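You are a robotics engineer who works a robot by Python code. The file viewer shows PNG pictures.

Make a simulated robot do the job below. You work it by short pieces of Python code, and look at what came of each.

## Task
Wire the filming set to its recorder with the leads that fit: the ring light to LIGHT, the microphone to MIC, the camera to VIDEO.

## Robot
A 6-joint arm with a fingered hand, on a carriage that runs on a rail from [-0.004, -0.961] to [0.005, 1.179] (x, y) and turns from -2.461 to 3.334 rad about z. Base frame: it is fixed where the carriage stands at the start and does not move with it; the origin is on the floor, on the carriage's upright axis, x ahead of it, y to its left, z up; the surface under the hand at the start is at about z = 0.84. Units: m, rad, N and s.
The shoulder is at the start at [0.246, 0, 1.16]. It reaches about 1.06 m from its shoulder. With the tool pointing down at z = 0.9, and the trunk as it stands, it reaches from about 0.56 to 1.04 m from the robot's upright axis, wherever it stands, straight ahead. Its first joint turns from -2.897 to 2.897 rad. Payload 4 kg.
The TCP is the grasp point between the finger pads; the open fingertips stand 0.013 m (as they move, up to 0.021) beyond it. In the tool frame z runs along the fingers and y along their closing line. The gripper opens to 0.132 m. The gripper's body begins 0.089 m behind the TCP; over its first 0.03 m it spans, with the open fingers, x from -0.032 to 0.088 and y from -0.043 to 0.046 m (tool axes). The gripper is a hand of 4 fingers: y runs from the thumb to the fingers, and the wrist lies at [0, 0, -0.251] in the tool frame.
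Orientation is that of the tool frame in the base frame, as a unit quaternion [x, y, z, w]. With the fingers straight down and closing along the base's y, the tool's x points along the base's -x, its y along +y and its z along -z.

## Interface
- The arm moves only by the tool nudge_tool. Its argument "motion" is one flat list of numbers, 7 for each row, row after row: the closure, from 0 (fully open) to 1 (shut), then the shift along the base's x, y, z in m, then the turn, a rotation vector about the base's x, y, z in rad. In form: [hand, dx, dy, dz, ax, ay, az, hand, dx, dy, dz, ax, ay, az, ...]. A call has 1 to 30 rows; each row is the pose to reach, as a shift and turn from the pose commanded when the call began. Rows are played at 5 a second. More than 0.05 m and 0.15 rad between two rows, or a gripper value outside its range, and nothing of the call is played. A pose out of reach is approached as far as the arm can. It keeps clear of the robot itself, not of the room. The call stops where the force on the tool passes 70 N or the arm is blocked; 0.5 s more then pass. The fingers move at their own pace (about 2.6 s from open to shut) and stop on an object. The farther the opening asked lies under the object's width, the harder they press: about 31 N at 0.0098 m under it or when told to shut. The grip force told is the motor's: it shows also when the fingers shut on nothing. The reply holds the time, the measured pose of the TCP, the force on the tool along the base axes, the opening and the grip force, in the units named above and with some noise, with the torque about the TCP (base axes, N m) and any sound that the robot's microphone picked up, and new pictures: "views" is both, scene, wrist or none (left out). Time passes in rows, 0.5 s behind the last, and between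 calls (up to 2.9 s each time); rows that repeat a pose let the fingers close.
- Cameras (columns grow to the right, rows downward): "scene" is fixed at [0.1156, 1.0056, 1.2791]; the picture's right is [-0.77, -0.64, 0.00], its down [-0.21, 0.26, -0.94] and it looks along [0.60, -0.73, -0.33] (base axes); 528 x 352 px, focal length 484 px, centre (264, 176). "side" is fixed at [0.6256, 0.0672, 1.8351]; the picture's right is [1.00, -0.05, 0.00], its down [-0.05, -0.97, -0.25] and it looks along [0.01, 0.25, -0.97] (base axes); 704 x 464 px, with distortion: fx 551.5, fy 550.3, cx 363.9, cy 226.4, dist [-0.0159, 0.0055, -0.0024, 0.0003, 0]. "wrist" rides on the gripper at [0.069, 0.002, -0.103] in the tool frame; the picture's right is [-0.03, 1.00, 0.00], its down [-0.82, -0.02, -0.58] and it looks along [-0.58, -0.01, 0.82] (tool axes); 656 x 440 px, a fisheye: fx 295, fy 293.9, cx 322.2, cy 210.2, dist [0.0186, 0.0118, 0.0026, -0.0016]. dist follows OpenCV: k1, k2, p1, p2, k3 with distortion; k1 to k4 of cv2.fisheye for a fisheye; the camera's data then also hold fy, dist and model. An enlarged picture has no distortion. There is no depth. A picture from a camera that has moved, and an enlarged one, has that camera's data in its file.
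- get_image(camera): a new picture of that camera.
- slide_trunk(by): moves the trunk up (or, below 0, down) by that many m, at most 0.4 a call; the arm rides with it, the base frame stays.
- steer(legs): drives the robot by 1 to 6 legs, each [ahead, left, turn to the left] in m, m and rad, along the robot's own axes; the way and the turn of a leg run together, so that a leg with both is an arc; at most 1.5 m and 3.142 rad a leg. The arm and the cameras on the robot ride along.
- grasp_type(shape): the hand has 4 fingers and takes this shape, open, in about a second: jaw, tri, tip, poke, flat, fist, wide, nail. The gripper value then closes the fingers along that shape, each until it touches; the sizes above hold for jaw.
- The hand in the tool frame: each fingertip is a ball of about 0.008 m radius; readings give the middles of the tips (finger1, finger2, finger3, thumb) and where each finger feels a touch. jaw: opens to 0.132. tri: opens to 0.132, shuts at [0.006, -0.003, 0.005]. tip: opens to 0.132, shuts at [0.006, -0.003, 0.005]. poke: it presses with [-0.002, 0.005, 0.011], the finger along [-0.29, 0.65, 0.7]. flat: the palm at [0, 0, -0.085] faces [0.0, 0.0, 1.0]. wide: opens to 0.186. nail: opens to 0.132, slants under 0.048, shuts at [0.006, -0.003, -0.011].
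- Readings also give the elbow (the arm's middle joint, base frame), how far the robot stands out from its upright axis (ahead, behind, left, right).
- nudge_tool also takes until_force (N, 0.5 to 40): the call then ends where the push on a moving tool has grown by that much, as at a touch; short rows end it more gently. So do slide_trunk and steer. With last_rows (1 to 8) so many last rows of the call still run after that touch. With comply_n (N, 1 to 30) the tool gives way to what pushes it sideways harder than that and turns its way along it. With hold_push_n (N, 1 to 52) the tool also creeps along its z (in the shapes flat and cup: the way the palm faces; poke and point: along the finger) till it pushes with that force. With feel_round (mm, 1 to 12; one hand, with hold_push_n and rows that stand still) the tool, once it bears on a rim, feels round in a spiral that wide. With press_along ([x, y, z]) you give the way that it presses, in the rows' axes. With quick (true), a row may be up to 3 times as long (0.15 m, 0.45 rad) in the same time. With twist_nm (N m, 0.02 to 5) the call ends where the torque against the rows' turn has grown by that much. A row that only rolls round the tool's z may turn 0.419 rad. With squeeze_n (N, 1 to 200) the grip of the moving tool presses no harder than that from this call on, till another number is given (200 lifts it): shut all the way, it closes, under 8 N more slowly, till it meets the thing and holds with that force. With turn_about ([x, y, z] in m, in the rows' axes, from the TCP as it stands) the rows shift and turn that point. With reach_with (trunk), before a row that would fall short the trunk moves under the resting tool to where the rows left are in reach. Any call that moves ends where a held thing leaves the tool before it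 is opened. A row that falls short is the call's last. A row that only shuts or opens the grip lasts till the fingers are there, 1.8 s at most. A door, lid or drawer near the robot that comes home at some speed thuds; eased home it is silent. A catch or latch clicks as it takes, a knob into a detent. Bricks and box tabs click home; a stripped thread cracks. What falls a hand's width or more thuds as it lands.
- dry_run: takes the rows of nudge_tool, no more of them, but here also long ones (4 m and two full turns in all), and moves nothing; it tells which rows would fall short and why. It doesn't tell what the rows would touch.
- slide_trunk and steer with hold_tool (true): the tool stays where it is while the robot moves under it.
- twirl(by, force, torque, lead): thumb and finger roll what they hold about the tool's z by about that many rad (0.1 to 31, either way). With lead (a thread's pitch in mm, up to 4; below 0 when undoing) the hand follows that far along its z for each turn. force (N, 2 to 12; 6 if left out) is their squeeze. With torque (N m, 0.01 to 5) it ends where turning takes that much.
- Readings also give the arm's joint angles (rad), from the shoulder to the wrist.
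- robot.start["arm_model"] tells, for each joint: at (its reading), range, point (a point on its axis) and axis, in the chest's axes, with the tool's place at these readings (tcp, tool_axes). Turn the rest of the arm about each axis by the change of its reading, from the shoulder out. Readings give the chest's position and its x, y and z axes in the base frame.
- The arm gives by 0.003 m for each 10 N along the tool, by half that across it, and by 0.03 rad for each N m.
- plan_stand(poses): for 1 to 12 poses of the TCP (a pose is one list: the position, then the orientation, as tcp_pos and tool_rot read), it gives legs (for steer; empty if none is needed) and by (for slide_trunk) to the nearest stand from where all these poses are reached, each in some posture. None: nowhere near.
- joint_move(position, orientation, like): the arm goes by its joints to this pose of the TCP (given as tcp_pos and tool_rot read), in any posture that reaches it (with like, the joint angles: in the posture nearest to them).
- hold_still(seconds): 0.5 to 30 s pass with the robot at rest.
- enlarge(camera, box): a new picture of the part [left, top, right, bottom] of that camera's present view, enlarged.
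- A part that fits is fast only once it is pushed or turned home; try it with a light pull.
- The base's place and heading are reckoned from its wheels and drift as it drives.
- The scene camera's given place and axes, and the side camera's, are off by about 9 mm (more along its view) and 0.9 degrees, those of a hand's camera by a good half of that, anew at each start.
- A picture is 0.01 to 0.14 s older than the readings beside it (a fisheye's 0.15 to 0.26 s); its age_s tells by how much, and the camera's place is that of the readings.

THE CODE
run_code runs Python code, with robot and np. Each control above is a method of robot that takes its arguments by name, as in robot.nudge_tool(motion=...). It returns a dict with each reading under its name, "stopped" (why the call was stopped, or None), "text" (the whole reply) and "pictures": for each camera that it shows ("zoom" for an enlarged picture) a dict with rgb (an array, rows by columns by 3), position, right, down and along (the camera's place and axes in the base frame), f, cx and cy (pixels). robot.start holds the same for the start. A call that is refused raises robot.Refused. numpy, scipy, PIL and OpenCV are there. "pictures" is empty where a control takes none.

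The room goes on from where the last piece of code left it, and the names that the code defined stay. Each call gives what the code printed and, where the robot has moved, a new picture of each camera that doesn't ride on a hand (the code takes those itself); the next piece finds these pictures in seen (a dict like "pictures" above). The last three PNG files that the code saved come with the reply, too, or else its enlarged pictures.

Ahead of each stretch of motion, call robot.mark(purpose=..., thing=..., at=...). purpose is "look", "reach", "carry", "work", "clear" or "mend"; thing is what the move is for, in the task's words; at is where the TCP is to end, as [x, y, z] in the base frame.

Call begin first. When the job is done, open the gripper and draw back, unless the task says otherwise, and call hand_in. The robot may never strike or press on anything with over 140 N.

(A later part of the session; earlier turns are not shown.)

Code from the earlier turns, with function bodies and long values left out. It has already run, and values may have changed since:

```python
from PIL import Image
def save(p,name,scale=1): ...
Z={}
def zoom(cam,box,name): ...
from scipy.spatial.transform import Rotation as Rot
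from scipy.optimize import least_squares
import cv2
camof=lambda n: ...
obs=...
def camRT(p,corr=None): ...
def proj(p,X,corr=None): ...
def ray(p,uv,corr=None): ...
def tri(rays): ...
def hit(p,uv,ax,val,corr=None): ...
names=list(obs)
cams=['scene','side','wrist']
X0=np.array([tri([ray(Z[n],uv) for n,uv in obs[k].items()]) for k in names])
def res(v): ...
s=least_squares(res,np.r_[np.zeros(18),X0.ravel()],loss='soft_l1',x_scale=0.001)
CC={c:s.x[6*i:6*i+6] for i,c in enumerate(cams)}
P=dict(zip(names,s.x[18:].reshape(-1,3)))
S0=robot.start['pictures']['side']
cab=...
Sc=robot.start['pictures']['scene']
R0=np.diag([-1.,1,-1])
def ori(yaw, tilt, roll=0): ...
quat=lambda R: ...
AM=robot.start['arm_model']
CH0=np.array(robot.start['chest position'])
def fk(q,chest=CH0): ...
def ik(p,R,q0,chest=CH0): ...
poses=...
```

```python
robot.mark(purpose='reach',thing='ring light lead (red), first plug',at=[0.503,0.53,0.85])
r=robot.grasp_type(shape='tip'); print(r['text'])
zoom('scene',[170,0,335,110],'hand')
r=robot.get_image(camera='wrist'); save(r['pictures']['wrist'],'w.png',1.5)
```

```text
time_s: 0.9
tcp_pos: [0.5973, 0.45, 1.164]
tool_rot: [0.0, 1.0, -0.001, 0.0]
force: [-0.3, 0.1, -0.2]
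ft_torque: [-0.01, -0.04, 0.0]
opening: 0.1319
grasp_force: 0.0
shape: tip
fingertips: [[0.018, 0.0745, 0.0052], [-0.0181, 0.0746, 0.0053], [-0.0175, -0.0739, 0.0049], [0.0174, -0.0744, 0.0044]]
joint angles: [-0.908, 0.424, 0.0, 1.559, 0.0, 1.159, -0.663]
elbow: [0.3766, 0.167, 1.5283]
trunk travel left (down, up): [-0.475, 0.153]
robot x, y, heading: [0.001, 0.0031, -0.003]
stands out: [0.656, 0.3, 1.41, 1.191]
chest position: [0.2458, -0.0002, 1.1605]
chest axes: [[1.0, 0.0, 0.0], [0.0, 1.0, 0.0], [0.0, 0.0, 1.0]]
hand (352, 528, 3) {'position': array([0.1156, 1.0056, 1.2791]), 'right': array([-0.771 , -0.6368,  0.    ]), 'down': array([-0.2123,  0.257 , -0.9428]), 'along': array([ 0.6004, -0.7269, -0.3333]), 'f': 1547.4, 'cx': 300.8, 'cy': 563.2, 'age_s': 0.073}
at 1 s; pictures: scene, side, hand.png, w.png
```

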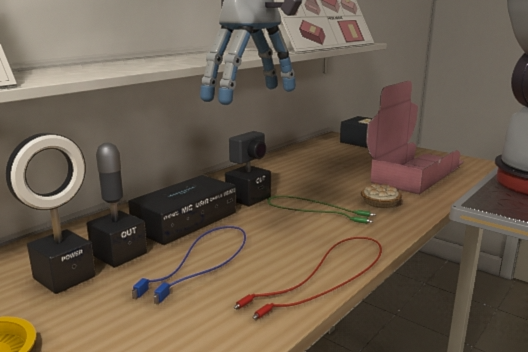

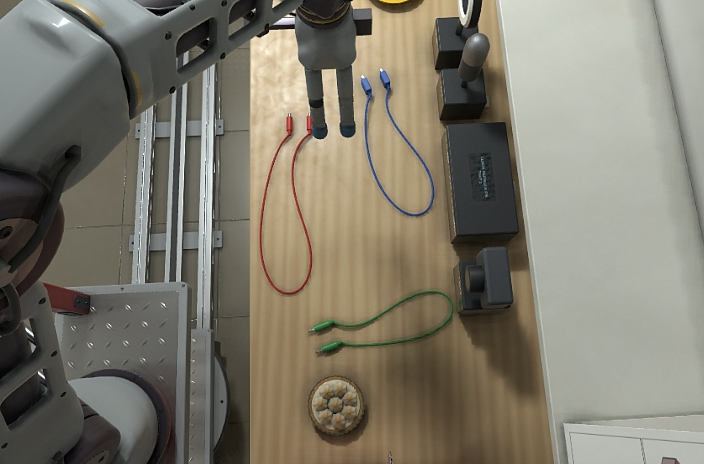

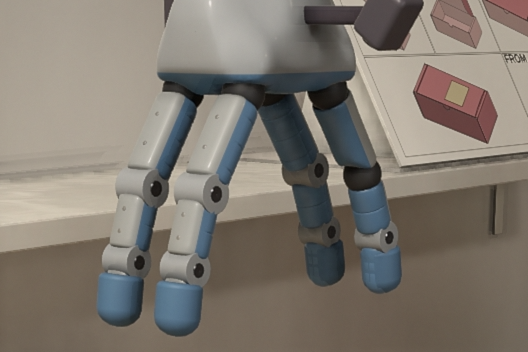

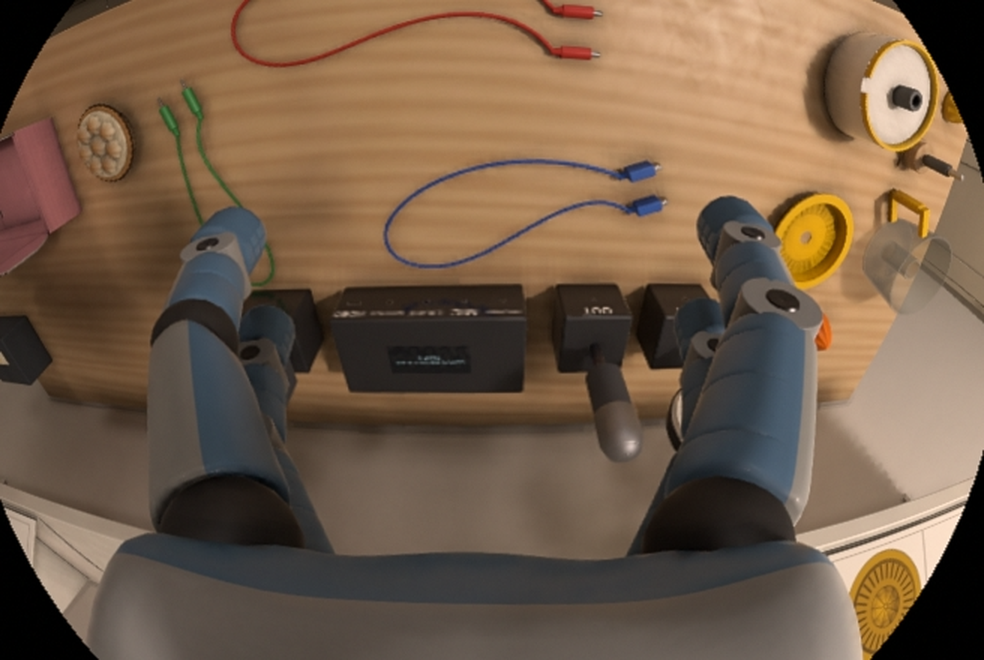

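```python
for dy,dz in ((0.1,-0.15),(0.1,-0.2),(0.05,-0.2),(0.1,-0.25)):
    print(dy,dz)
    for k,(p,R) in poses.items():
        q0=np.array(AM['at']); 
        if k[0]=='g': q0[6]=1.5
        if k[0] in 'rb': q0[6]=-2
        q,e=ik(np.array(p),R,q0,CH0+[0,dy,dz]);print('  ',k,q.round(2),round(e,4))
```

```text
0.1 -0.15
   rA [-0.9   0.39  0.    2.25  1.07  0.3  -3.22] 0.0
   rB [-0.83  0.42  0.    2.18  0.97  0.34 -3.19] 0.0
   POWER [-0.93  0.91  0.    1.12 -0.45  0.89 -0.4 ] 0.0
   LIGHT [-0.59  0.49  0.    1.93 -0.62  0.42 -0.46] 0.0
   gA [-0.2   0.39  0.    2.25 -0.07  0.94  1.49] 0.0
   gB [-0.11  0.4   0.    2.22 -0.12  0.95  1.44] 0.0
   mic [-0.82  0.71  0.    1.51 -0.52  0.68 -0.38] 0.0
   bB [-0.71  0.76  0.    1.51  0.59  0.79 -3.16] 0.0
   cam [-0.22  0.37  0.    2.16 -0.47  0.21 -0.91] 0.0
0.1 -0.2
   rA [-0.9   0.28  0.    2.22  0.76  0.38 -2.9 ] 0.0
   rB [-0.83  0.33  0.    2.15  0.73  0.43 -2.93] 0.0
   POWER [-0.93  0.87  0.    1.07 -0.42  0.98 -0.44] 0.0
   LIGHT [-0.59  0.42  0.    1.89 -0.5   0.51 -0.59] 0.0
   gA [-0.2   0.29  0.    2.21 -0.06  1.07  1.48] 0.0
   gB [-0.11  0.3   0.    2.19 -0.11  1.08  1.42] 0.0
   mic [-0.82  0.66  0.    1.47 -0.47  0.76 -0.45] 0.0
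   bB [-0.71  0.7   0.    1.48  0.54  0.87 -3.1 ] 0.0
   cam [-0.22  0.28  0.    2.12 -0.29  0.33 -1.09] 0.0
0.05 -0.2
   rA [-0.97  0.35  0.    2.11  0.66  0.39 -2.73] 0.0
   rB [-0.9   0.39  0.    2.04  0.65  0.44 -2.78] 0.0
   POWER [-0.97  1.01  0.    0.79 -0.4   1.12 -0.47] 0.0
   LIGHT [-0.66  0.47  0.    1.8  -0.5   0.58 -0.53] 0.0
   gA [-0.31  0.31  0.    2.18 -0.01  1.09  1.56] 0.0
   gB [-0.22  0.32  0.    2.17 -0.05  1.09  1.5 ] 0.0
   mic [-0.88  0.74  0.    1.31 -0.45  0.85 -0.44] 0.0
   bB [-0.77  0.77  0.    1.33  0.51  0.91 -3.  ] 0.0
   cam [-0.33  0.3   0.    2.08 -0.39  0.37 -0.9 ] 0.0
0.1 -0.25
   rA [-0.9   0.19  0.    2.17  0.58  0.49 -2.7 ] 0.0
   rB [-0.83  0.24  0.    2.1   0.58  0.53 -2.76] 0.0
   POWER [-0.93  0.83  0.    1.   -0.4   1.07 -0.49] 0.0
   LIGHT [-0.59  0.35  0.    1.84 -0.41  0.62 -0.69] 0.0
   gA [-0.2   0.2   0.    2.16 -0.06  1.21  1.47] 0.0
   gB [-0.11  0.21  0.    2.14 -0.1   1.21  1.4 ] 0.0
   mic [-0.82  0.61  0.    1.41 -0.42  0.86 -0.51] 0.0
   bB [-0.71  0.64  0.    1.43  0.5   0.96 -3.03] 0.0
   cam [-0.22  0.2   0.    2.06 -0.21  0.46 -1.18] 0.0
at 1 s; pictures: none, as the robot has not moved
```

```python
ST={'r':r,'c':0.0}
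def upd(r):
    if 'tcp_pos' in r: ST['r']=r
    return r
def pose():
    r=ST['r']; return np.array(r['tcp_pos'],float),Rot.from_quat(r['tool_rot']).as_matrix()
def show(r,extra=True):
    keys=['time_s','stopped','tcp_pos','force','ft_torque','opening','grasp_force','fingertips','joint angles']
    print({k:r.get(k) for k in keys})
    if extra:
        known=('time_s','tcp_pos','tool_rot','force','ft_torque','opening','grasp_force','shape','fingertips','joint angles','elbow','trunk travel','robot x','stands out','chest')
        for l in r['text'].split('\n'):
            if not l.startswith(known): print('  >',l)
    R=Rot.from_quat(r['tool_rot']).as_matrix()@R0.T
    e=Rot.from_matrix(R).as_euler('ZXY',degrees=True); print('  yaw %.2f roll %.2f tilt %.2f'%(e[0],e[1],-e[2]))
def rows_for(wps,step=0.035,rstep=0.12,p0=None,Rb=None,c0=None,ease=True):
    """wps: list of (p,R,c); smooth rows relative to present pose"""
    if p0 is None: p0,Rb=pose()
    pc,Rc,cc=p0,Rb,(ST['c'] if c0 is None else c0); out=[]
    for w in wps:
        p,R,c=w[:3]; p=np.array(p,float); st=w[3] if len(w)>3 else step
        rv=Rot.from_matrix(R@Rc.T).as_rotvec()
        n=max(1,int(np.ceil(max(np.linalg.norm(p-pc)/st,np.linalg.norm(rv)/rstep)-1e-9)))
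        for i in range(1,n+1):
            s=i/n; Ri=Rot.from_rotvec(rv*s).as_matrix()@Rc
            out.append([cc+(c-cc)*s,*(pc+(p-pc)*s-p0),*Rot.from_matrix(Ri@Rb.T).as_rotvec()])
        pc,Rc,cc=p,R,c
    return out
def play(rows,**kw):
    r=robot.nudge_tool(motion=[float(x) for row in rows for x in row],**kw); ST['c']=rows[-1][0]; upd(r); show(r); return r
def go(wps,step=0.035,rstep=0.12,**kw):
    return play(rows_for(wps,step,rstep),**kw)
r=upd(robot.steer(legs=[[0,0.07,0]])); show(r); print(r['robot x, y, heading'],r['chest position'])
r=upd(robot.slide_trunk(by=-0.2)); show(r); print(r['chest position'],r['chest axes'])
r=go([([0.503,0.52,0.935],ori(89,8),0.8)])
r=robot.get_image(camera='wrist'); save(r['pictures']['wrist'],'w.png',1.5)
```

```text
{'time_s': 2.1, 'stopped': None, 'tcp_pos': [0.5981, 0.518, 1.165], 'force': [-0.2, 0.3, -0.4], 'ft_torque': [0.01, 0.0, -0.02], 'opening': 0.1319, 'grasp_force': 0.0, 'fingertips': [[0.018, 0.0745, 0.0052], [-0.0181, 0.0746, 0.0053], [-0.0175, -0.0739, 0.0049], [0.0174, -0.0744, 0.0044]], 'joint angles': [-0.908, 0.424, 0.0, 1.559, 0.0, 1.159, -0.663]}
  yaw -0.11 roll -0.11 tilt 0.00
[-0.0008, 0.071, -0.001] [0.2451, 0.0702, 1.1599]
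{'time_s': 5.2, 'stopped': None, 'tcp_pos': [0.5992, 0.5202, 0.9657], 'force': [0.4, -0.1, 0.3], 'ft_torque': [0.04, 0.02, -0.04], 'opening': 0.1319, 'grasp_force': 0.1, 'fingertips': [[0.018, 0.0745, 0.0052], [-0.0181, 0.0746, 0.0053], [-0.0175, -0.0739, 0.0049], [0.0174, -0.0744, 0.0044]], 'joint angles': [-1.012, 0.335, 0.0, 1.7, 0.0, 1.107, -0.559]}
  yaw -0.11 roll -0.11 tilt 0.00
[0.3158, 0.0702, 0.9614] [[1.0, -0.0025, 0.0], [0.0025, 1.0, 0.0], [0.0, 0.0, 1.0]]
{'time_s': 8.4, 'stopped': None, 'tcp_pos': [0.5019, 0.5201, 0.9335], 'force': [1.6, 0.6, -0.7], 'ft_torque': [-0.05, 0.03, -0.01], 'opening': 0.0272, 'grasp_force': 0.1, 'fingertips': [[0.0178, 0.0215, 0.0055], [-0.0176, 0.0218, 0.0055], [-0.0177, -0.0229, 0.0054], [0.0177, -0.02, 0.006]], 'joint angles': [-1.152, 0.202, 0.0, 1.988, 0.075, 0.822, -2.026]}
  > joints allow a turn about the tool's z of: [4.887, -0.873]
  yaw 89.11 roll -0.02 tilt 8.03
at 8 s; pictures: scene, side, w.png
```

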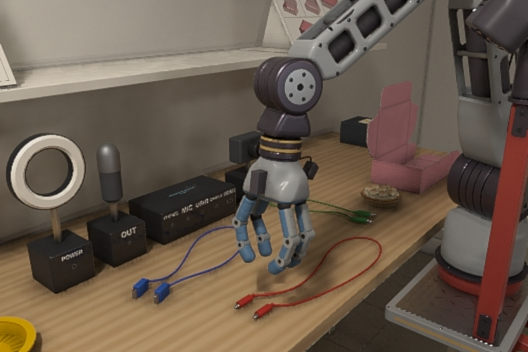

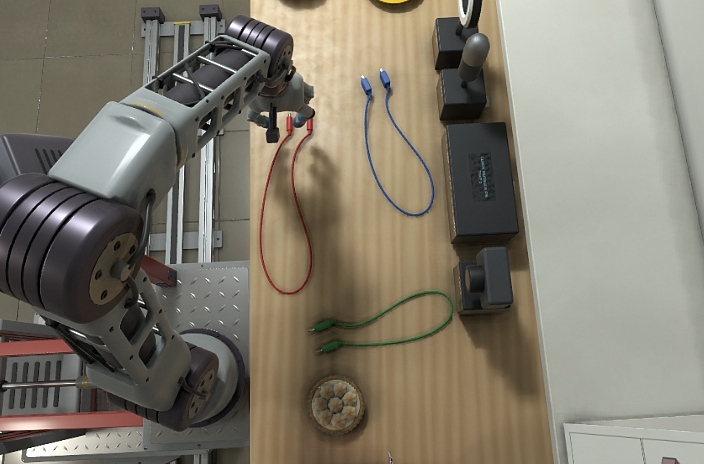

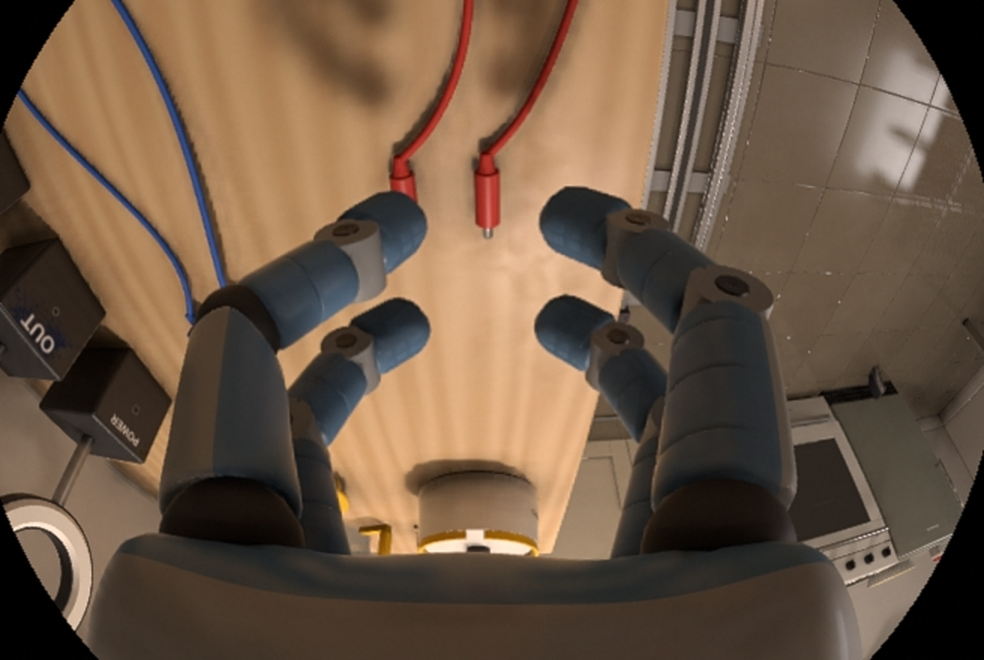

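```python
ZP={}
def wz(box,name):
    p=zoom2('wrist',box,name); return p
def zoom2(cam,box,name):
    r=robot.enlarge(camera=cam,box=[int(round(b)) for b in box]); p=r['pictures']['zoom']; p['cam']=cam; p['tcp']=pose(); Z[name]=p; save(p,name+'.png'); return p
wz([285,85,365,165],'r1_w')
zoom2('side',[440,240,530,320],'cam_t')
zoom2('scene',[0,120,150,220],'ring')
print({a:b for a,b in Z['r1_w'].items() if a!='rgb'})
for k in ('rA_tip','rA_tail','rB_tail'): print(k,proj(Z['r1_w'],P[k],CC['wrist']))
```

```text
{'position': array([0.4991, 0.4363, 1.0276]), 'right': array([-0.9993,  0.0378,  0.0027]), 'down': array([0.0293, 0.7265, 0.6866]), 'along': array([ 0.0239,  0.6862, -0.727 ]), 'f': 2188.2, 'cx': 305.4, 'cy': 995.1, 'age_s': 0.184, 'cam': 'wrist', 'tcp': (array([0.5019, 0.5201, 0.9335]), array([[-0.0154, -0.9999,  0.0025],
       [-0.9901,  0.0156,  0.1396],
       [-0.1396, -0.0003, -0.9902]]))}
rA_tip [328.1932 586.9467]
rA_tail [321.4508 114.724 ]
rB_tail [-140.418   122.8739]
at 8 s; pictures: r1_w.png, cam_t.png, ring.png
```

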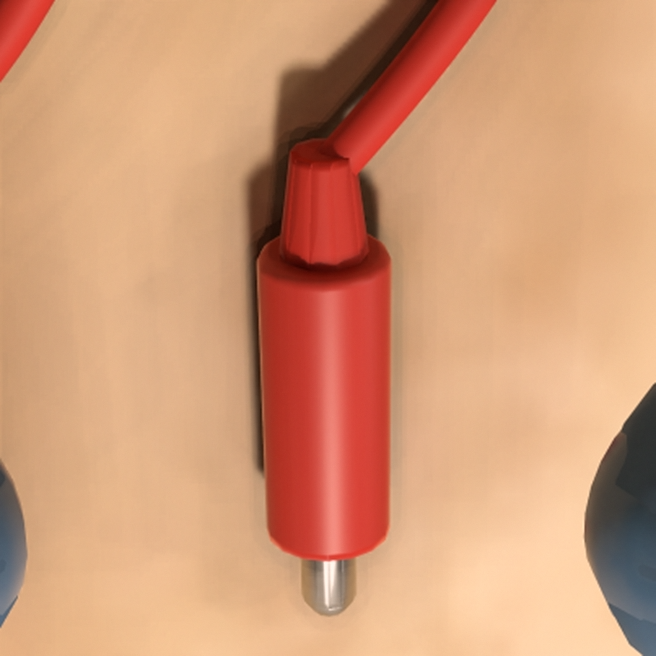

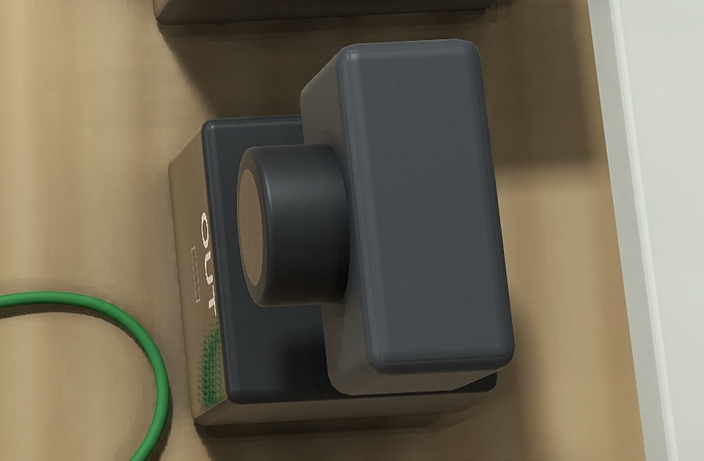

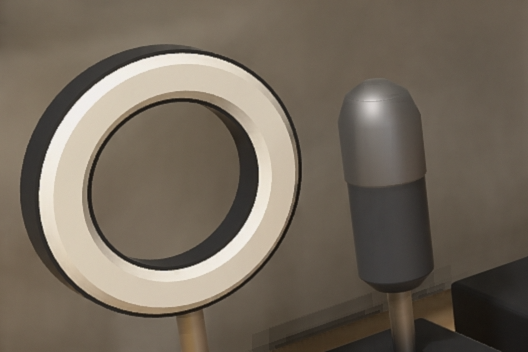

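```python
p=Z['r1_w'];cw=CC['wrist']
for nm,uv in dict(tail=(324,157),rear=(324,260),front=(328,532),tip=(329,602),l=(262,400),r=(390,400)).items(): print(nm,hit(p,uv,2,0.8475,cw))
print('lens',tri([ray(Z['cam_t'],(250,227),CC['side']),ray(Z['cam'],(288,119),CC['scene'])]))
print('camOUT',tri([ray(Z['cam_t'],(195.5,274),CC['side']),ray(Z['cam'],(287,265),CC['scene'])]))
print('ring centre on y',hit(Z['ring'],(170,183),1,0.672,CC['scene']), 'top',hit(Z['ring'],(176,53),1,0.672,CC['scene']))
# shelf front edge: line seen in both cameras
for uv in [(100,84),(300,58)]:
    t,d=ray(Sc,uv,CC['scene']); t2,a=ray(S0,(505,50),CC['side']); _,b=ray(S0,(555,420),CC['side']); n=np.cross(a,b)
    print('shelf',t+d*((t2-t)@n)/(d@n))
zoom2('scene',[215,130,365,230],'hand2')
zoom2('scene',[220,200,330,280],'hand3')
```

```text
tail [0.5029 0.5148 0.8475]
rear [0.5032 0.5239 0.8475]
front [0.5037 0.5511 0.8475]
tip [0.5039 0.559  0.8475]
l [0.5093 0.537  0.8475]
r [0.4976 0.5375 0.8475]
lens [0.7895 0.1967 0.9706]
camOUT [0.7898 0.197  0.8792]
ring centre on y [0.8308 0.672  1.0344] top [0.807  0.672  1.0984]
shelf [0.8355 0.5606 1.1593]
shelf [ 0.8374 -0.0158  1.1581]
at 8 s; pictures: hand2.png, hand3.png
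```

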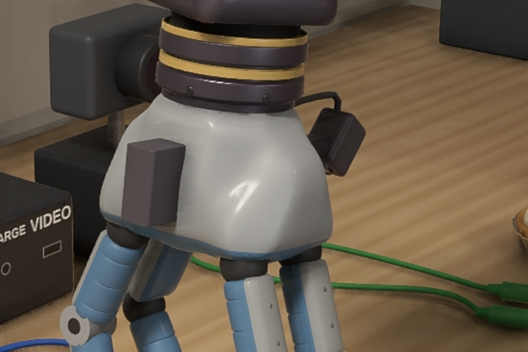

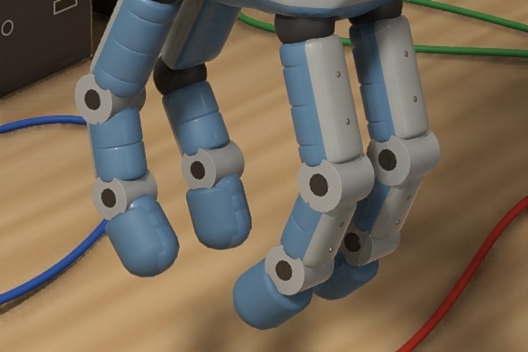

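```python
r=go([([0.5018,0.517,0.872],ori(88.8,0),0.765)],step=0.02)
r=robot.get_image(camera='wrist'); W=r['pictures']['wrist']; save(W,'w.png',1.5)
wz([255,130,395,270],'r2_w')
zoom2('scene',[215,255,305,325],'s')
```

```text
{'time_s': 9.7, 'stopped': None, 'tcp_pos': [0.5023, 0.5182, 0.8713], 'force': [0.9, 0.3, 0.3], 'ft_torque': [-0.02, -0.01, 0.0], 'opening': 0.0311, 'grasp_force': 0.1, 'fingertips': [[0.0181, 0.0241, 0.0056], [-0.0187, 0.0237, 0.0054], [-0.0181, -0.0243, 0.0048], [0.0175, -0.0231, 0.0048]], 'joint angles': [-1.176, 0.344, 0.0, 1.965, 0.002, 0.833, -1.946]}
  > joints allow a turn about the tool's z of: [4.887, -1.047]
  yaw 88.70 roll -0.00 tilt -0.16
at 10 s; pictures: scene, side, w.png, r2_w.png, s.png
```

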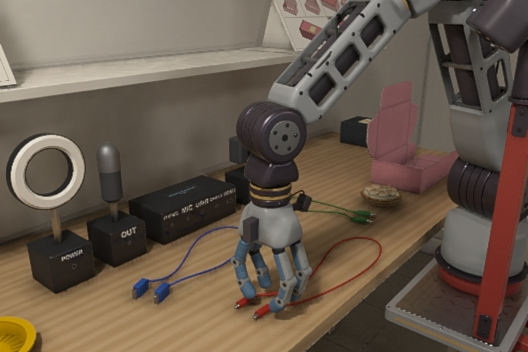

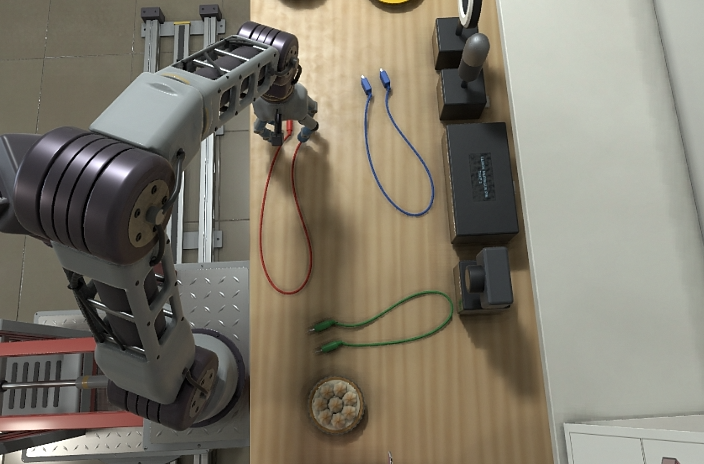

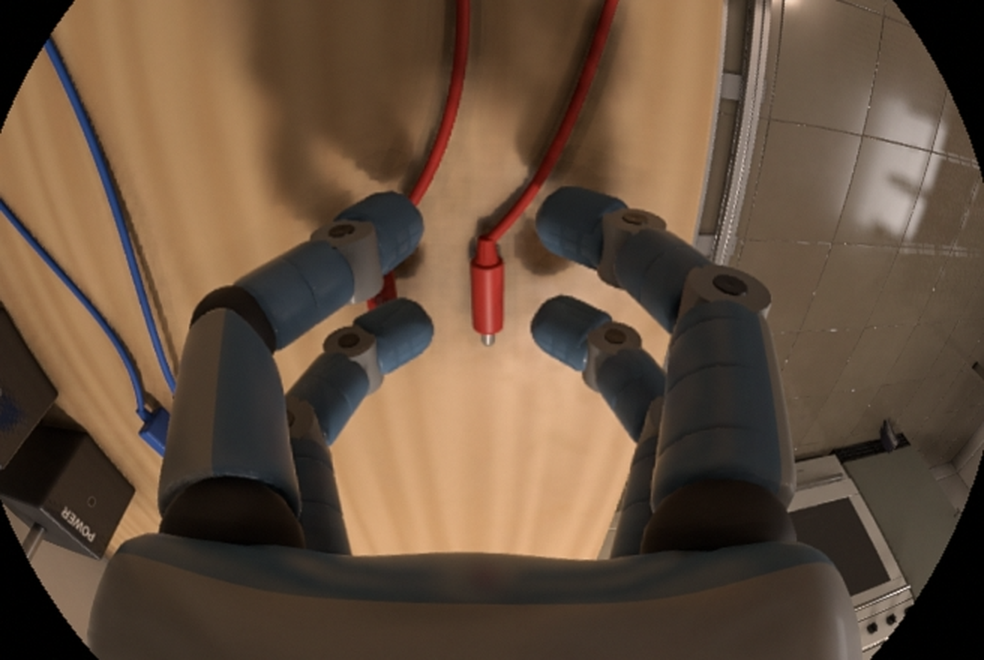

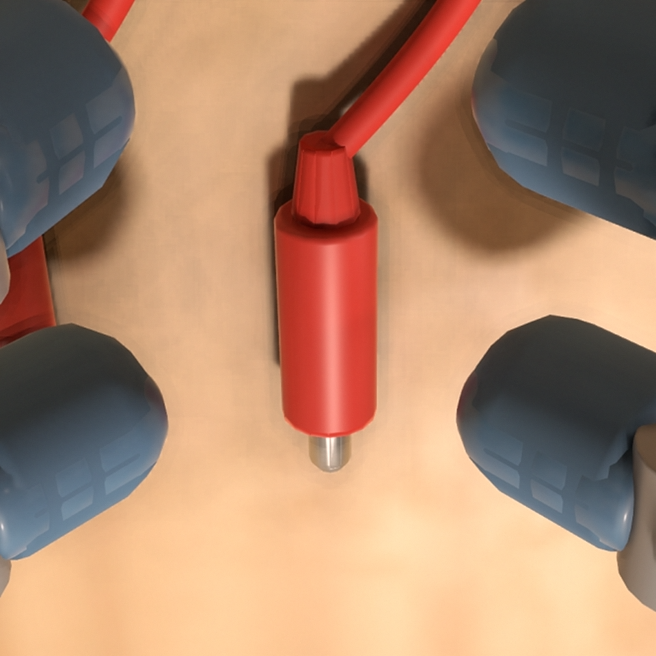

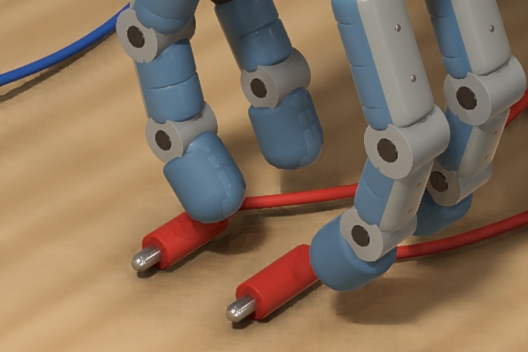

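```python
from PIL import ImageDraw
def tips_world(r=None):
    r=r or ST['r']; R=Rot.from_quat(r['tool_rot']).as_matrix(); return np.array(r['tcp_pos'])+np.array(r['fingertips'])@R.T
def overlay(p,pts,corrs,name,rad=0.008):
    im=Image.fromarray(p['rgb']);d=ImageDraw.Draw(im)
    for corr,col in corrs:
        R,t=camRT(p,corr)
        for X in pts:
            v=X-t;v/=np.linalg.norm(v);a=np.cross(v,[0.3,0.5,0.8]);a/=np.linalg.norm(a);b=np.cross(v,a)
            c=np.array([X+rad*(np.cos(u)*a+np.sin(u)*b) for u in np.linspace(0,6.2832,40)])
            d.line([tuple(q) for q in proj(p,c,corr)],fill=col,width=1)
    im.save(name)
T=tips_world();print(T)
overlay(Z['r2_w'],T,[(None,'yellow'),(CC['wrist'],'lime')],'o1.png')
overlay(Z['s'],T,[(None,'yellow'),(CC['scene'],'lime')],'o2.png')
for c in (None,CC['wrist']):
  for nm,a,b in [('tail',(324,157),(324,147)),('rear',(324,260),(326,222)),('front',(328,532),(329,412)),('tip',(329,602),(330,459))]:
    print(nm,tri([ray(Z['r1_w'],a,c),ray(Z['r2_w'],b,c)]),hit(Z['r2_w'],b,2,0.8475,c))
```

```text
[[0.4778 0.5006 0.8658]
 [0.479  0.5374 0.8658]
 [0.527  0.5357 0.8664]
 [0.525  0.5002 0.8666]]
tail [0.5    0.511  0.8463] [0.5002 0.5105 0.8475]
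rear [0.5003 0.5198 0.8468] [0.5004 0.5194 0.8475]
front [0.5009 0.55   0.8415] [0.5011 0.5454 0.8475]
tip [0.5011 0.5597 0.8389] [0.5013 0.5527 0.8475]
tail [0.503  0.5138 0.8499] [0.503  0.5149 0.8475]
rear [0.5032 0.5227 0.8499] [0.5032 0.5241 0.8475]
front [0.5039 0.5534 0.8438] [0.5039 0.5506 0.8475]
tip [0.5041 0.5632 0.841 ] [0.5041 0.558  0.8475]
at 10 s; pictures: o1.png, o2.png
```

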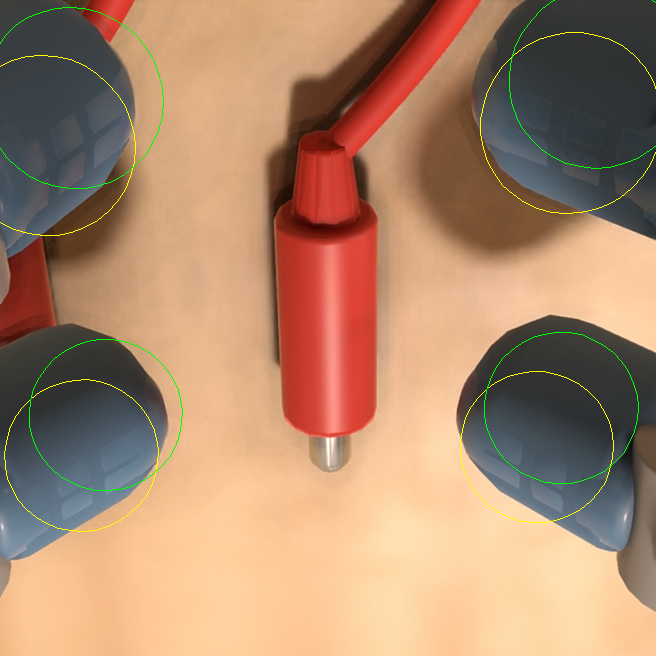

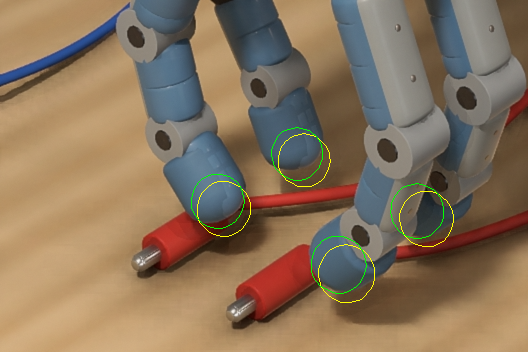

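```python
r=go([([0.4995,0.5172,0.864],ori(88.7,0),0.765,0.008),([0.4995,0.5172,0.850],ori(88.7,0),0.765,0.003)],until_force=3)
wz([255,150,395,290],'r3_w')
zoom2('scene',[215,265,305,325],'s')
```

```text
{'time_s': 10.9, 'stopped': None, 'tcp_pos': [0.5015, 0.5157, 0.8597], 'force': [-0.1, -0.7, 0.2], 'ft_torque': [0.0, 0.0, 0.0], 'opening': 0.0311, 'grasp_force': 0.2, 'fingertips': [[0.0181, 0.0241, 0.0056], [-0.0187, 0.0237, 0.0054], [-0.0181, -0.0243, 0.0048], [0.0175, -0.0231, 0.0048]], 'joint angles': [-1.18, 0.358, 0.0, 1.988, 0.003, 0.798, -1.944]}
  > out of reach, approached as far as the arm can: row 4 (row 4: the arm would meet the robot's body; short by 0.004 m and 0.0 rad)
  > joints allow a turn about the tool's z of: [4.887, -1.047]
  yaw 88.70 roll 0.08 tilt -0.08
at 11 s; pictures: scene, side, r3_w.png, s.png
```

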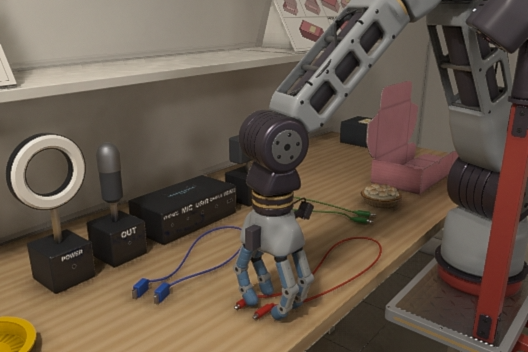

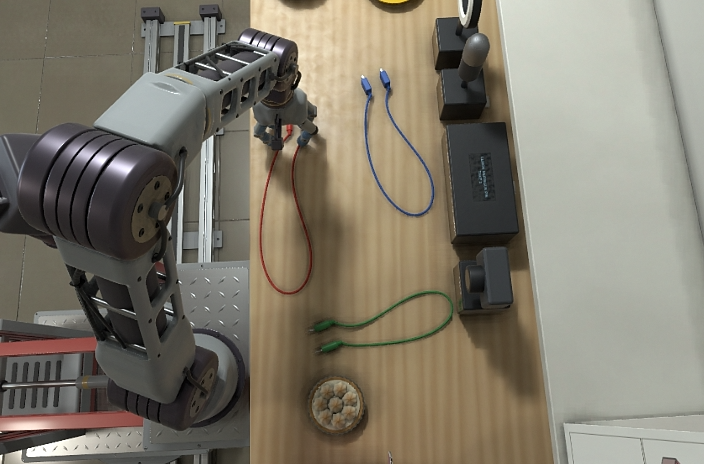

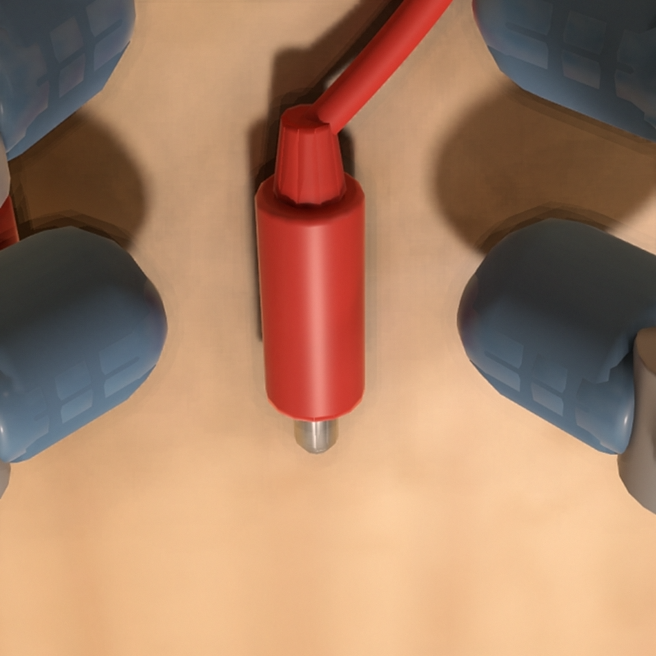

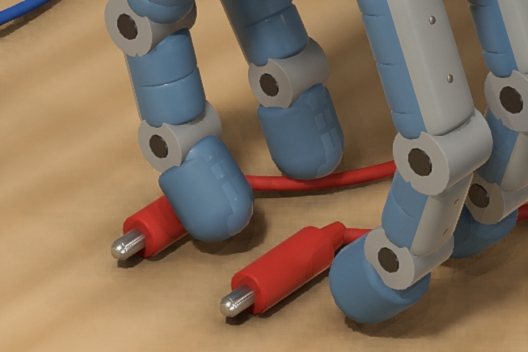

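```python
def dry(wps,step=0.04):
    rows=rows_for(wps,step,0.14)
    if len(rows)>30: rows=rows_for(wps,10,10)
    r=robot.dry_run(motion=[float(x) for row in rows for x in row]); print(r['text']); return r
print(ST['r']['chest position'],ST['r']['trunk travel left (down, up)'])
dry([([0.5007,0.517,0.853],ori(88.7,0),0.765,0.003)])
dry([([0.5007,0.527,0.853],ori(88.7,0),0.765,0.003)])
pp=lambda p,y,t=0: list(p)+quat(ori(y,t))
print(robot.plan_stand(poses=[pp([0.5007,0.517,0.851],88.7),pp([0.54,0.517,0.851],88.7),pp([0.762,0.672,0.886],0),pp([0.762,0.384,0.886],0),pp([0.70,0.384,0.886],0)])['text'])
print(robot.plan_stand(poses=[pp([0.57,0.15,0.851],199),pp([0.58,0.115,0.851],199),pp([0.762,0.563,0.886],0),pp([0.762,0.424,0.886],0)])['text'])
```

```text
[0.3159, 0.0702, 0.9613] [-0.275, 0.353]
would fall short: row 2, 3 (row 2: the arm would meet the robot's body; short by 0.004 m and 0.0 rad; the last pose is in reach with the trunk moved by -0.05 m; with reach_with the robot looks for a place from which the rows are in reach)
fingertips at the last pose, as now bent (base frame): [[0.475, 0.499, 0.848], [0.475, 0.535, 0.849], [0.523, 0.534, 0.849], [0.521, 0.498, 0.848]]
would fall short: row 2, 3, 4, 5 (row 2: the arm would meet the robot's body; short by 0.005 m and 0.0 rad; the last pose is in reach with the trunk moved by -0.05 m; with reach_with the robot looks for a place from which the rows are in reach)
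fingertips at the last pose, as now bent (base frame): [[0.475, 0.509, 0.848], [0.475, 0.545, 0.849], [0.523, 0.544, 0.849], [0.521, 0.508, 0.848]]
legs: [[0.0006, 0.1506, 0.0]]
by: 0.0
legs: [[0.0004, 0.0734, 0.0], [0.0, 0.0, 0.262]]
by: 0.0
at 11 s; pictures: scene, side
```

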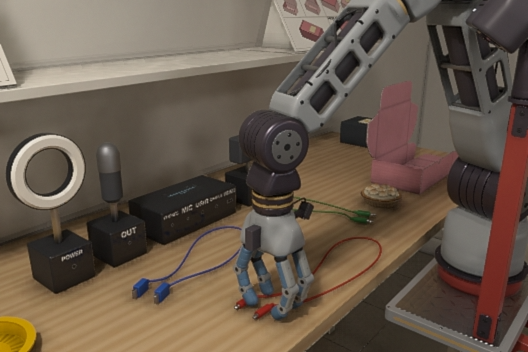

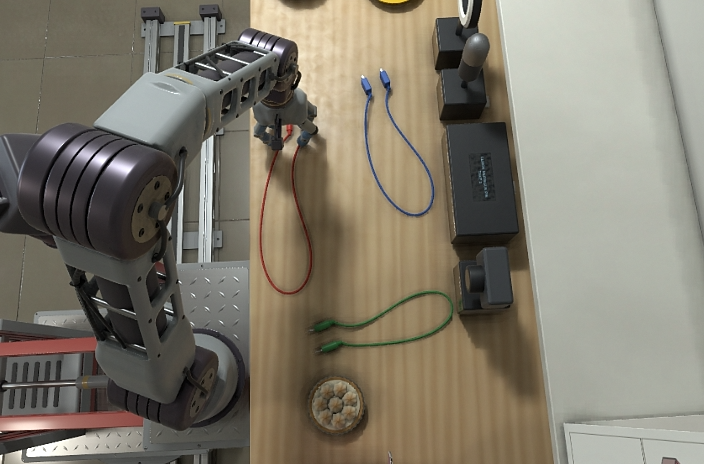

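```python
def probe(p,yaw,tilt=0):
    p0,Rb=pose(); R=ori(yaw,tilt)
    wps=[(p0+[0,0,0.06],Rb,0.7),(np.array([p[0],p[1],0.92]),R,0.7),(p,R,0.7)]
    rows=rows_for(wps,10,10); t=robot.dry_run(motion=[float(x) for row in rows for x in row])['text'].split('\n')[0]
    q,e=ik(np.array(p),R,ST['r']['joint angles'],np.array(ST['r']['chest position'])); print(p,yaw,q.round(2),t[:170])
for p,y in [([0.54,0.517,0.852],89),([0.52,0.517,0.852],89),([0.50,0.517,0.852],60),([0.50,0.45,0.852],89),([0.50,0.6,0.852],89),([0.762,0.672,0.886],0),([0.762,0.384,0.886],0),([0.70,0.384,0.886],0),([0.66,0.58,0.852],109),([0.762,0.197,0.886],0),([0.70,0.197,0.886],0),([0.57,0.15,0.852],-161)]: probe(p,y)
```

```text
[0.54, 0.517, 0.852] 89 [-1.11  0.4   0.    1.94  0.    0.8  -2.02] every row is in reach
[0.52, 0.517, 0.852] 89 [-1.14  0.38  0.    1.97  0.    0.79 -1.98] every row is in reach
[0.5, 0.517, 0.852] 60 [-1.18  0.37  0.    1.99  0.    0.78 -1.44] would fall short: row 3 (row 3: the arm would meet the robot's body; short by 0.01 m and 0.0 rad; the last pose is in reach with the trunk moved by -0.05 m; with reach_wi
[0.5, 0.45, 0.852] 89 [-1.12  0.25  0.    2.17  0.    0.71 -2.  ] every row is in reach
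[0.5, 0.6, 0.852] 89 [-1.24  0.52  0.    1.74  0.    0.89 -1.89] would fall short: row 2, 3 (row 2: the arm would meet the robot's body; short by 0.052 m and 0.0 rad; the last pose is in reach with the trunk moved by 0.05 m; with reach
[0.762, 0.672, 0.886] 0 [-0.93  0.97  0.    0.79  0.    1.38 -0.64] every row is in reach
[0.762, 0.384, 0.886] 0 [-0.61  0.44  0.    1.76  0.    0.94 -0.96] every row is in reach
[0.7, 0.384, 0.886] 0 [-0.68  0.35  0.    1.92  0.    0.88 -0.89] every row is in reach
[0.66, 0.58, 0.852] 109 [-0.98  0.63  0.    1.54  0.    0.98 -2.5 ] every row is in reach
[0.762, 0.197, 0.886] 0 [-0.28  0.28  0.    2.02  0.    0.84 -1.29] every row is in reach
[0.7, 0.197, 0.886] 0 [-0.32  0.16  0.    2.19  0.    0.79 -1.25] every row is in reach
[0.57, 0.15, 0.852] -161 [-0.3  -0.06  0.    2.58  0.    0.62 -4.74] would fall short: row 2, 3 (row 2: joint 6 at its end (1 is at the shoulder); short by 0.211 m and 1.082 rad; the last pose is in reach with the trunk moved by -0.05 m; w
at 11 s; pictures: scene, side
```

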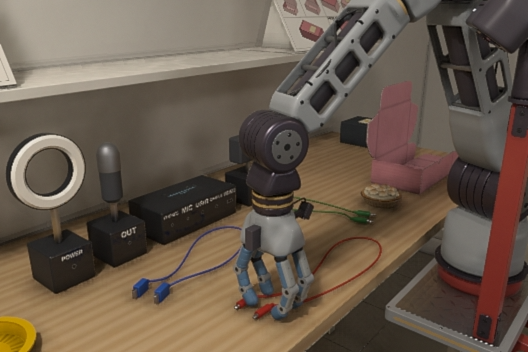

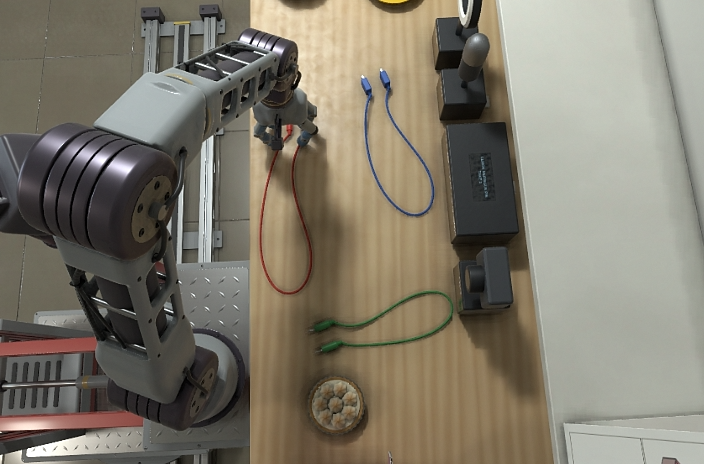

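```python
r=upd(robot.steer(legs=[[0,0.075,0]],hold_tool=True)); show(r); print(r['robot x, y, heading'],r['chest position'])
wz([255,150,395,290],'r4_w')
dry([([0.5007,0.517,0.851],ori(88.7,0),0.765,0.003)])
```

```text
{'time_s': 13.1, 'stopped': None, 'tcp_pos': [0.5002, 0.5129, 0.8583], 'force': [0.4, 0.5, -0.4], 'ft_torque': [0.0, 0.02, -0.02], 'opening': 0.0311, 'grasp_force': 0.0, 'fingertips': [[0.0181, 0.0241, 0.0056], [-0.0187, 0.0237, 0.0054], [-0.0181, -0.0243, 0.0048], [0.0175, -0.0231, 0.0048]], 'joint angles': [-1.11, 0.227, 0.0, 2.189, 0.003, 0.726, -2.014]}
  yaw 88.70 roll 0.08 tilt -0.08
[0.0012, 0.1448, -0.004] [0.3164, 0.1423, 0.9616]
every row is in reach
fingertips at the last pose, as now bent (base frame): [[0.476, 0.5, 0.847], [0.477, 0.536, 0.847], [0.525, 0.535, 0.847], [0.523, 0.499, 0.847]]
at 13 s; pictures: scene, side, r4_w.png
```

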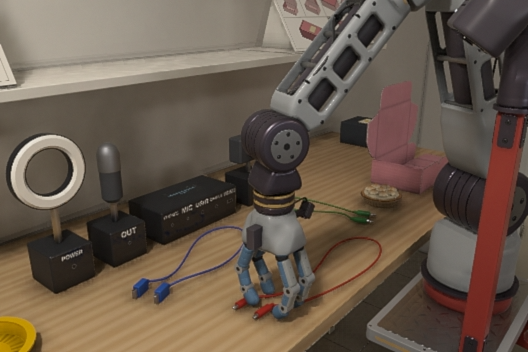

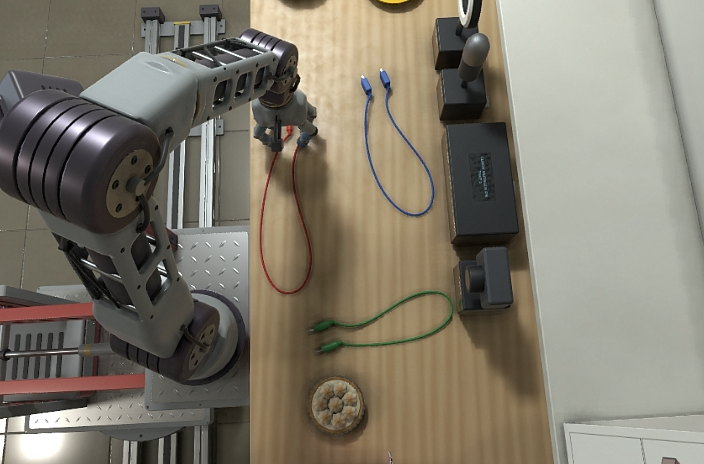

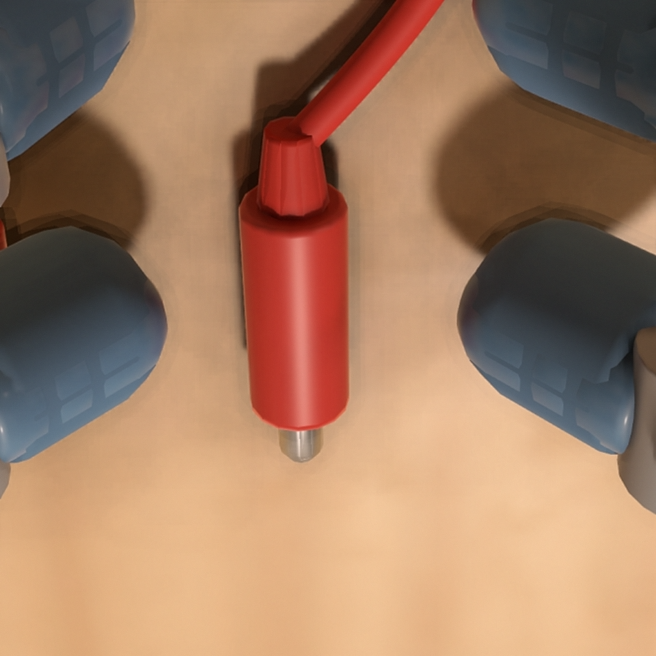

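```python
cw=np.array([-0.0003,0.0033,0,-0.0008,0,-0.003])
p=Z['r4_w']
a=hit(p,(294,211),2,0.8475,cw);b=hit(p,(299,405),2,0.8475,cw);print(a,b,np.degrees(np.arctan2(*(b-a)[[1,0]])))
d=(b-a)/np.linalg.norm(b-a); g=b-d*0.016; tcp=g-d*0.018; print(tcp)
r=go([([tcp[0],tcp[1],0.8565],ori(88.5,0),0.765,0.003),([tcp[0],tcp[1],0.849],ori(88.5,0),0.765,0.002)],until_force=3)
wz([255,150,395,290],'r5_w')
zoom2('scene',[215,265,305,325],'s')
```

```text
[0.5008 0.5195 0.8475] [0.5016 0.5459 0.8475] 88.28209592782451
[0.5006 0.5119 0.8475]
{'time_s': 14.5, 'stopped': "stopped in row 5: the force on the tool changed by as much as was asked; the commanded pose now lies on the row's line, as far along as the tool got", 'tcp_pos': [0.5011, 0.5127, 0.8549], 'force': [0.9, 0.1, 2.1], 'ft_torque': [-0.02, -0.04, 0.03], 'opening': 0.0315, 'grasp_force': 0.1, 'fingertips': [[0.0187, 0.0231, 0.0047], [-0.0187, 0.0237, 0.0054], [-0.0179, -0.0229, 0.0045], [0.0175, -0.0231, 0.0048]], 'joint angles': [-1.11, 0.236, 0.0, 2.194, 0.002, 0.714, -2.012]}
  > joints allow a turn about the tool's z of: [4.887, -0.873]
  > stopped in row 5: the force on the tool changed by as much as was asked; the commanded pose now lies on the row's line, as far along as the tool got
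  yaw 88.70 roll 0.08 tilt -0.08
at 15 s; pictures: scene, side, r5_w.png, s.png
```

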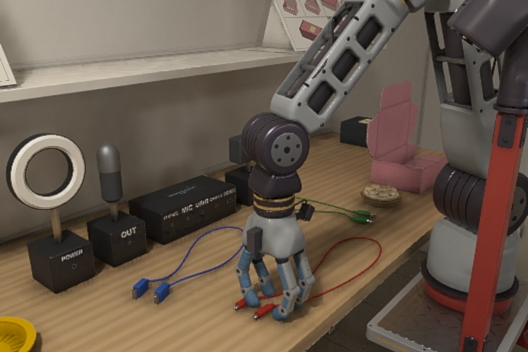

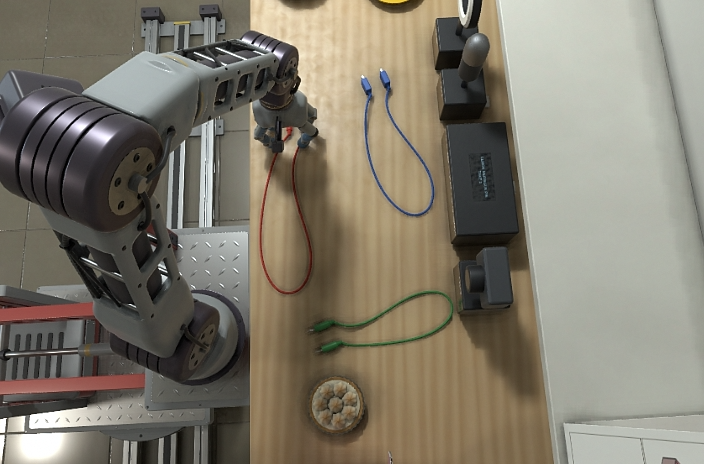

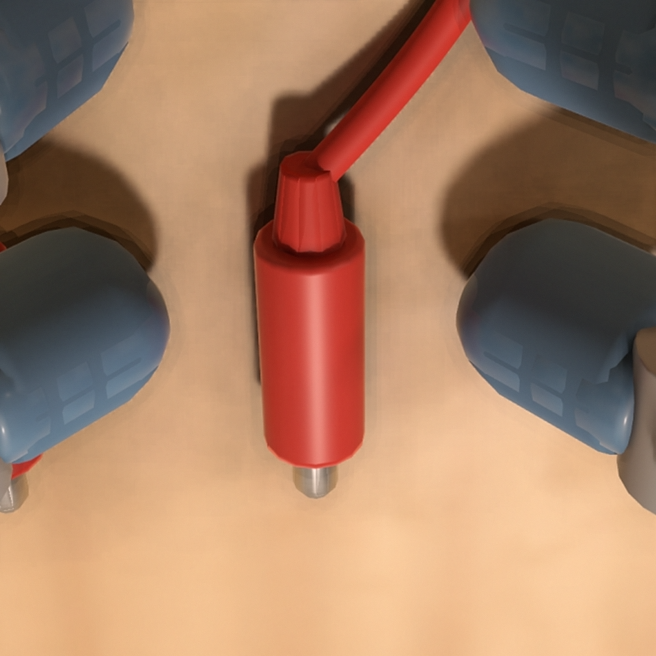

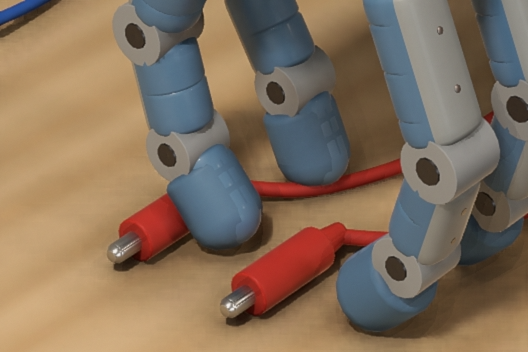

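```python
print(ST['r']['text'])
r=play([[0.81,0,0,0,0,0,0],[0.86,0,0,0,0,0,0],[0.86,0,0,-0.001,0,0,0],[0.86,0,0,-0.002,0,0,0],[0.86,0,0,-0.003,0,0,0],[0.86,0,0,-0.004,0,0,0]],until_force=2.5)
wz([255,130,395,290],'r5_w')
zoom2('scene',[215,265,305,325],'s')
```

```text
time_s: 14.5
tcp_pos: [0.5011, 0.5127, 0.8549]
tool_rot: [-0.699, 0.715, 0.0, -0.001]
force: [0.9, 0.1, 2.1]
ft_torque: [-0.02, -0.04, 0.03]
opening: 0.0315
grasp_force: 0.1
shape: tip
fingertips: [[0.0187, 0.0231, 0.0047], [-0.0187, 0.0237, 0.0054], [-0.0179, -0.0229, 0.0045], [0.0175, -0.0231, 0.0048]]
joint angles: [-1.11, 0.236, 0.0, 2.194, 0.002, 0.714, -2.012]
elbow: [0.3771, 0.261, 1.3626]
joints allow a turn about the tool's z of: [4.887, -0.873]
trunk travel left (down, up): [-0.276, 0.352]
robot x, y, heading: [0.0012, 0.1449, -0.004]
stands out: [0.563, 0.3, 1.267, 1.334]
chest position: [0.3164, 0.1425, 0.9616]
chest axes: [[1.0, -0.0009, 0.0], [0.0009, 1.0, 0.0], [0.0, 0.0, 1.0]]
stopped in row 5: the force on the tool changed by as much as was asked; the commanded pose now lies on the row's line, as far along as the tool got
{'time_s': 15.7, 'stopped': 'stopped in row 3: the held thing left the tool; the commanded pose is now the measured one', 'tcp_pos': [0.4999, 0.5132, 0.8549], 'force': [-0.4, -0.2, 1.8], 'ft_torque': [0.01, -0.03, 0.01], 'opening': 0.0173, 'grasp_force': 0.1, 'fingertips': [[0.0179, 0.0164, 0.0046], [-0.0173, 0.0197, 0.0062], [-0.0178, -0.0198, 0.0081], [0.0183, -0.0159, 0.0051]], 'joint angles': [-1.11, 0.232, 0.0, 2.192, 0.003, 0.717, -2.014]}
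  > touch: [-, -, [-0.0185, -0.0237, 0.0144], -]
  > joints allow a turn about the tool's z of: [4.887, -0.873]
  > stopped in row 3: the held thing left the tool; the commanded pose is now the measured one
  yaw 88.70 roll 0.08 tilt -0.08
at 16 s; pictures: scene, side, r5_w.png, s.png
```

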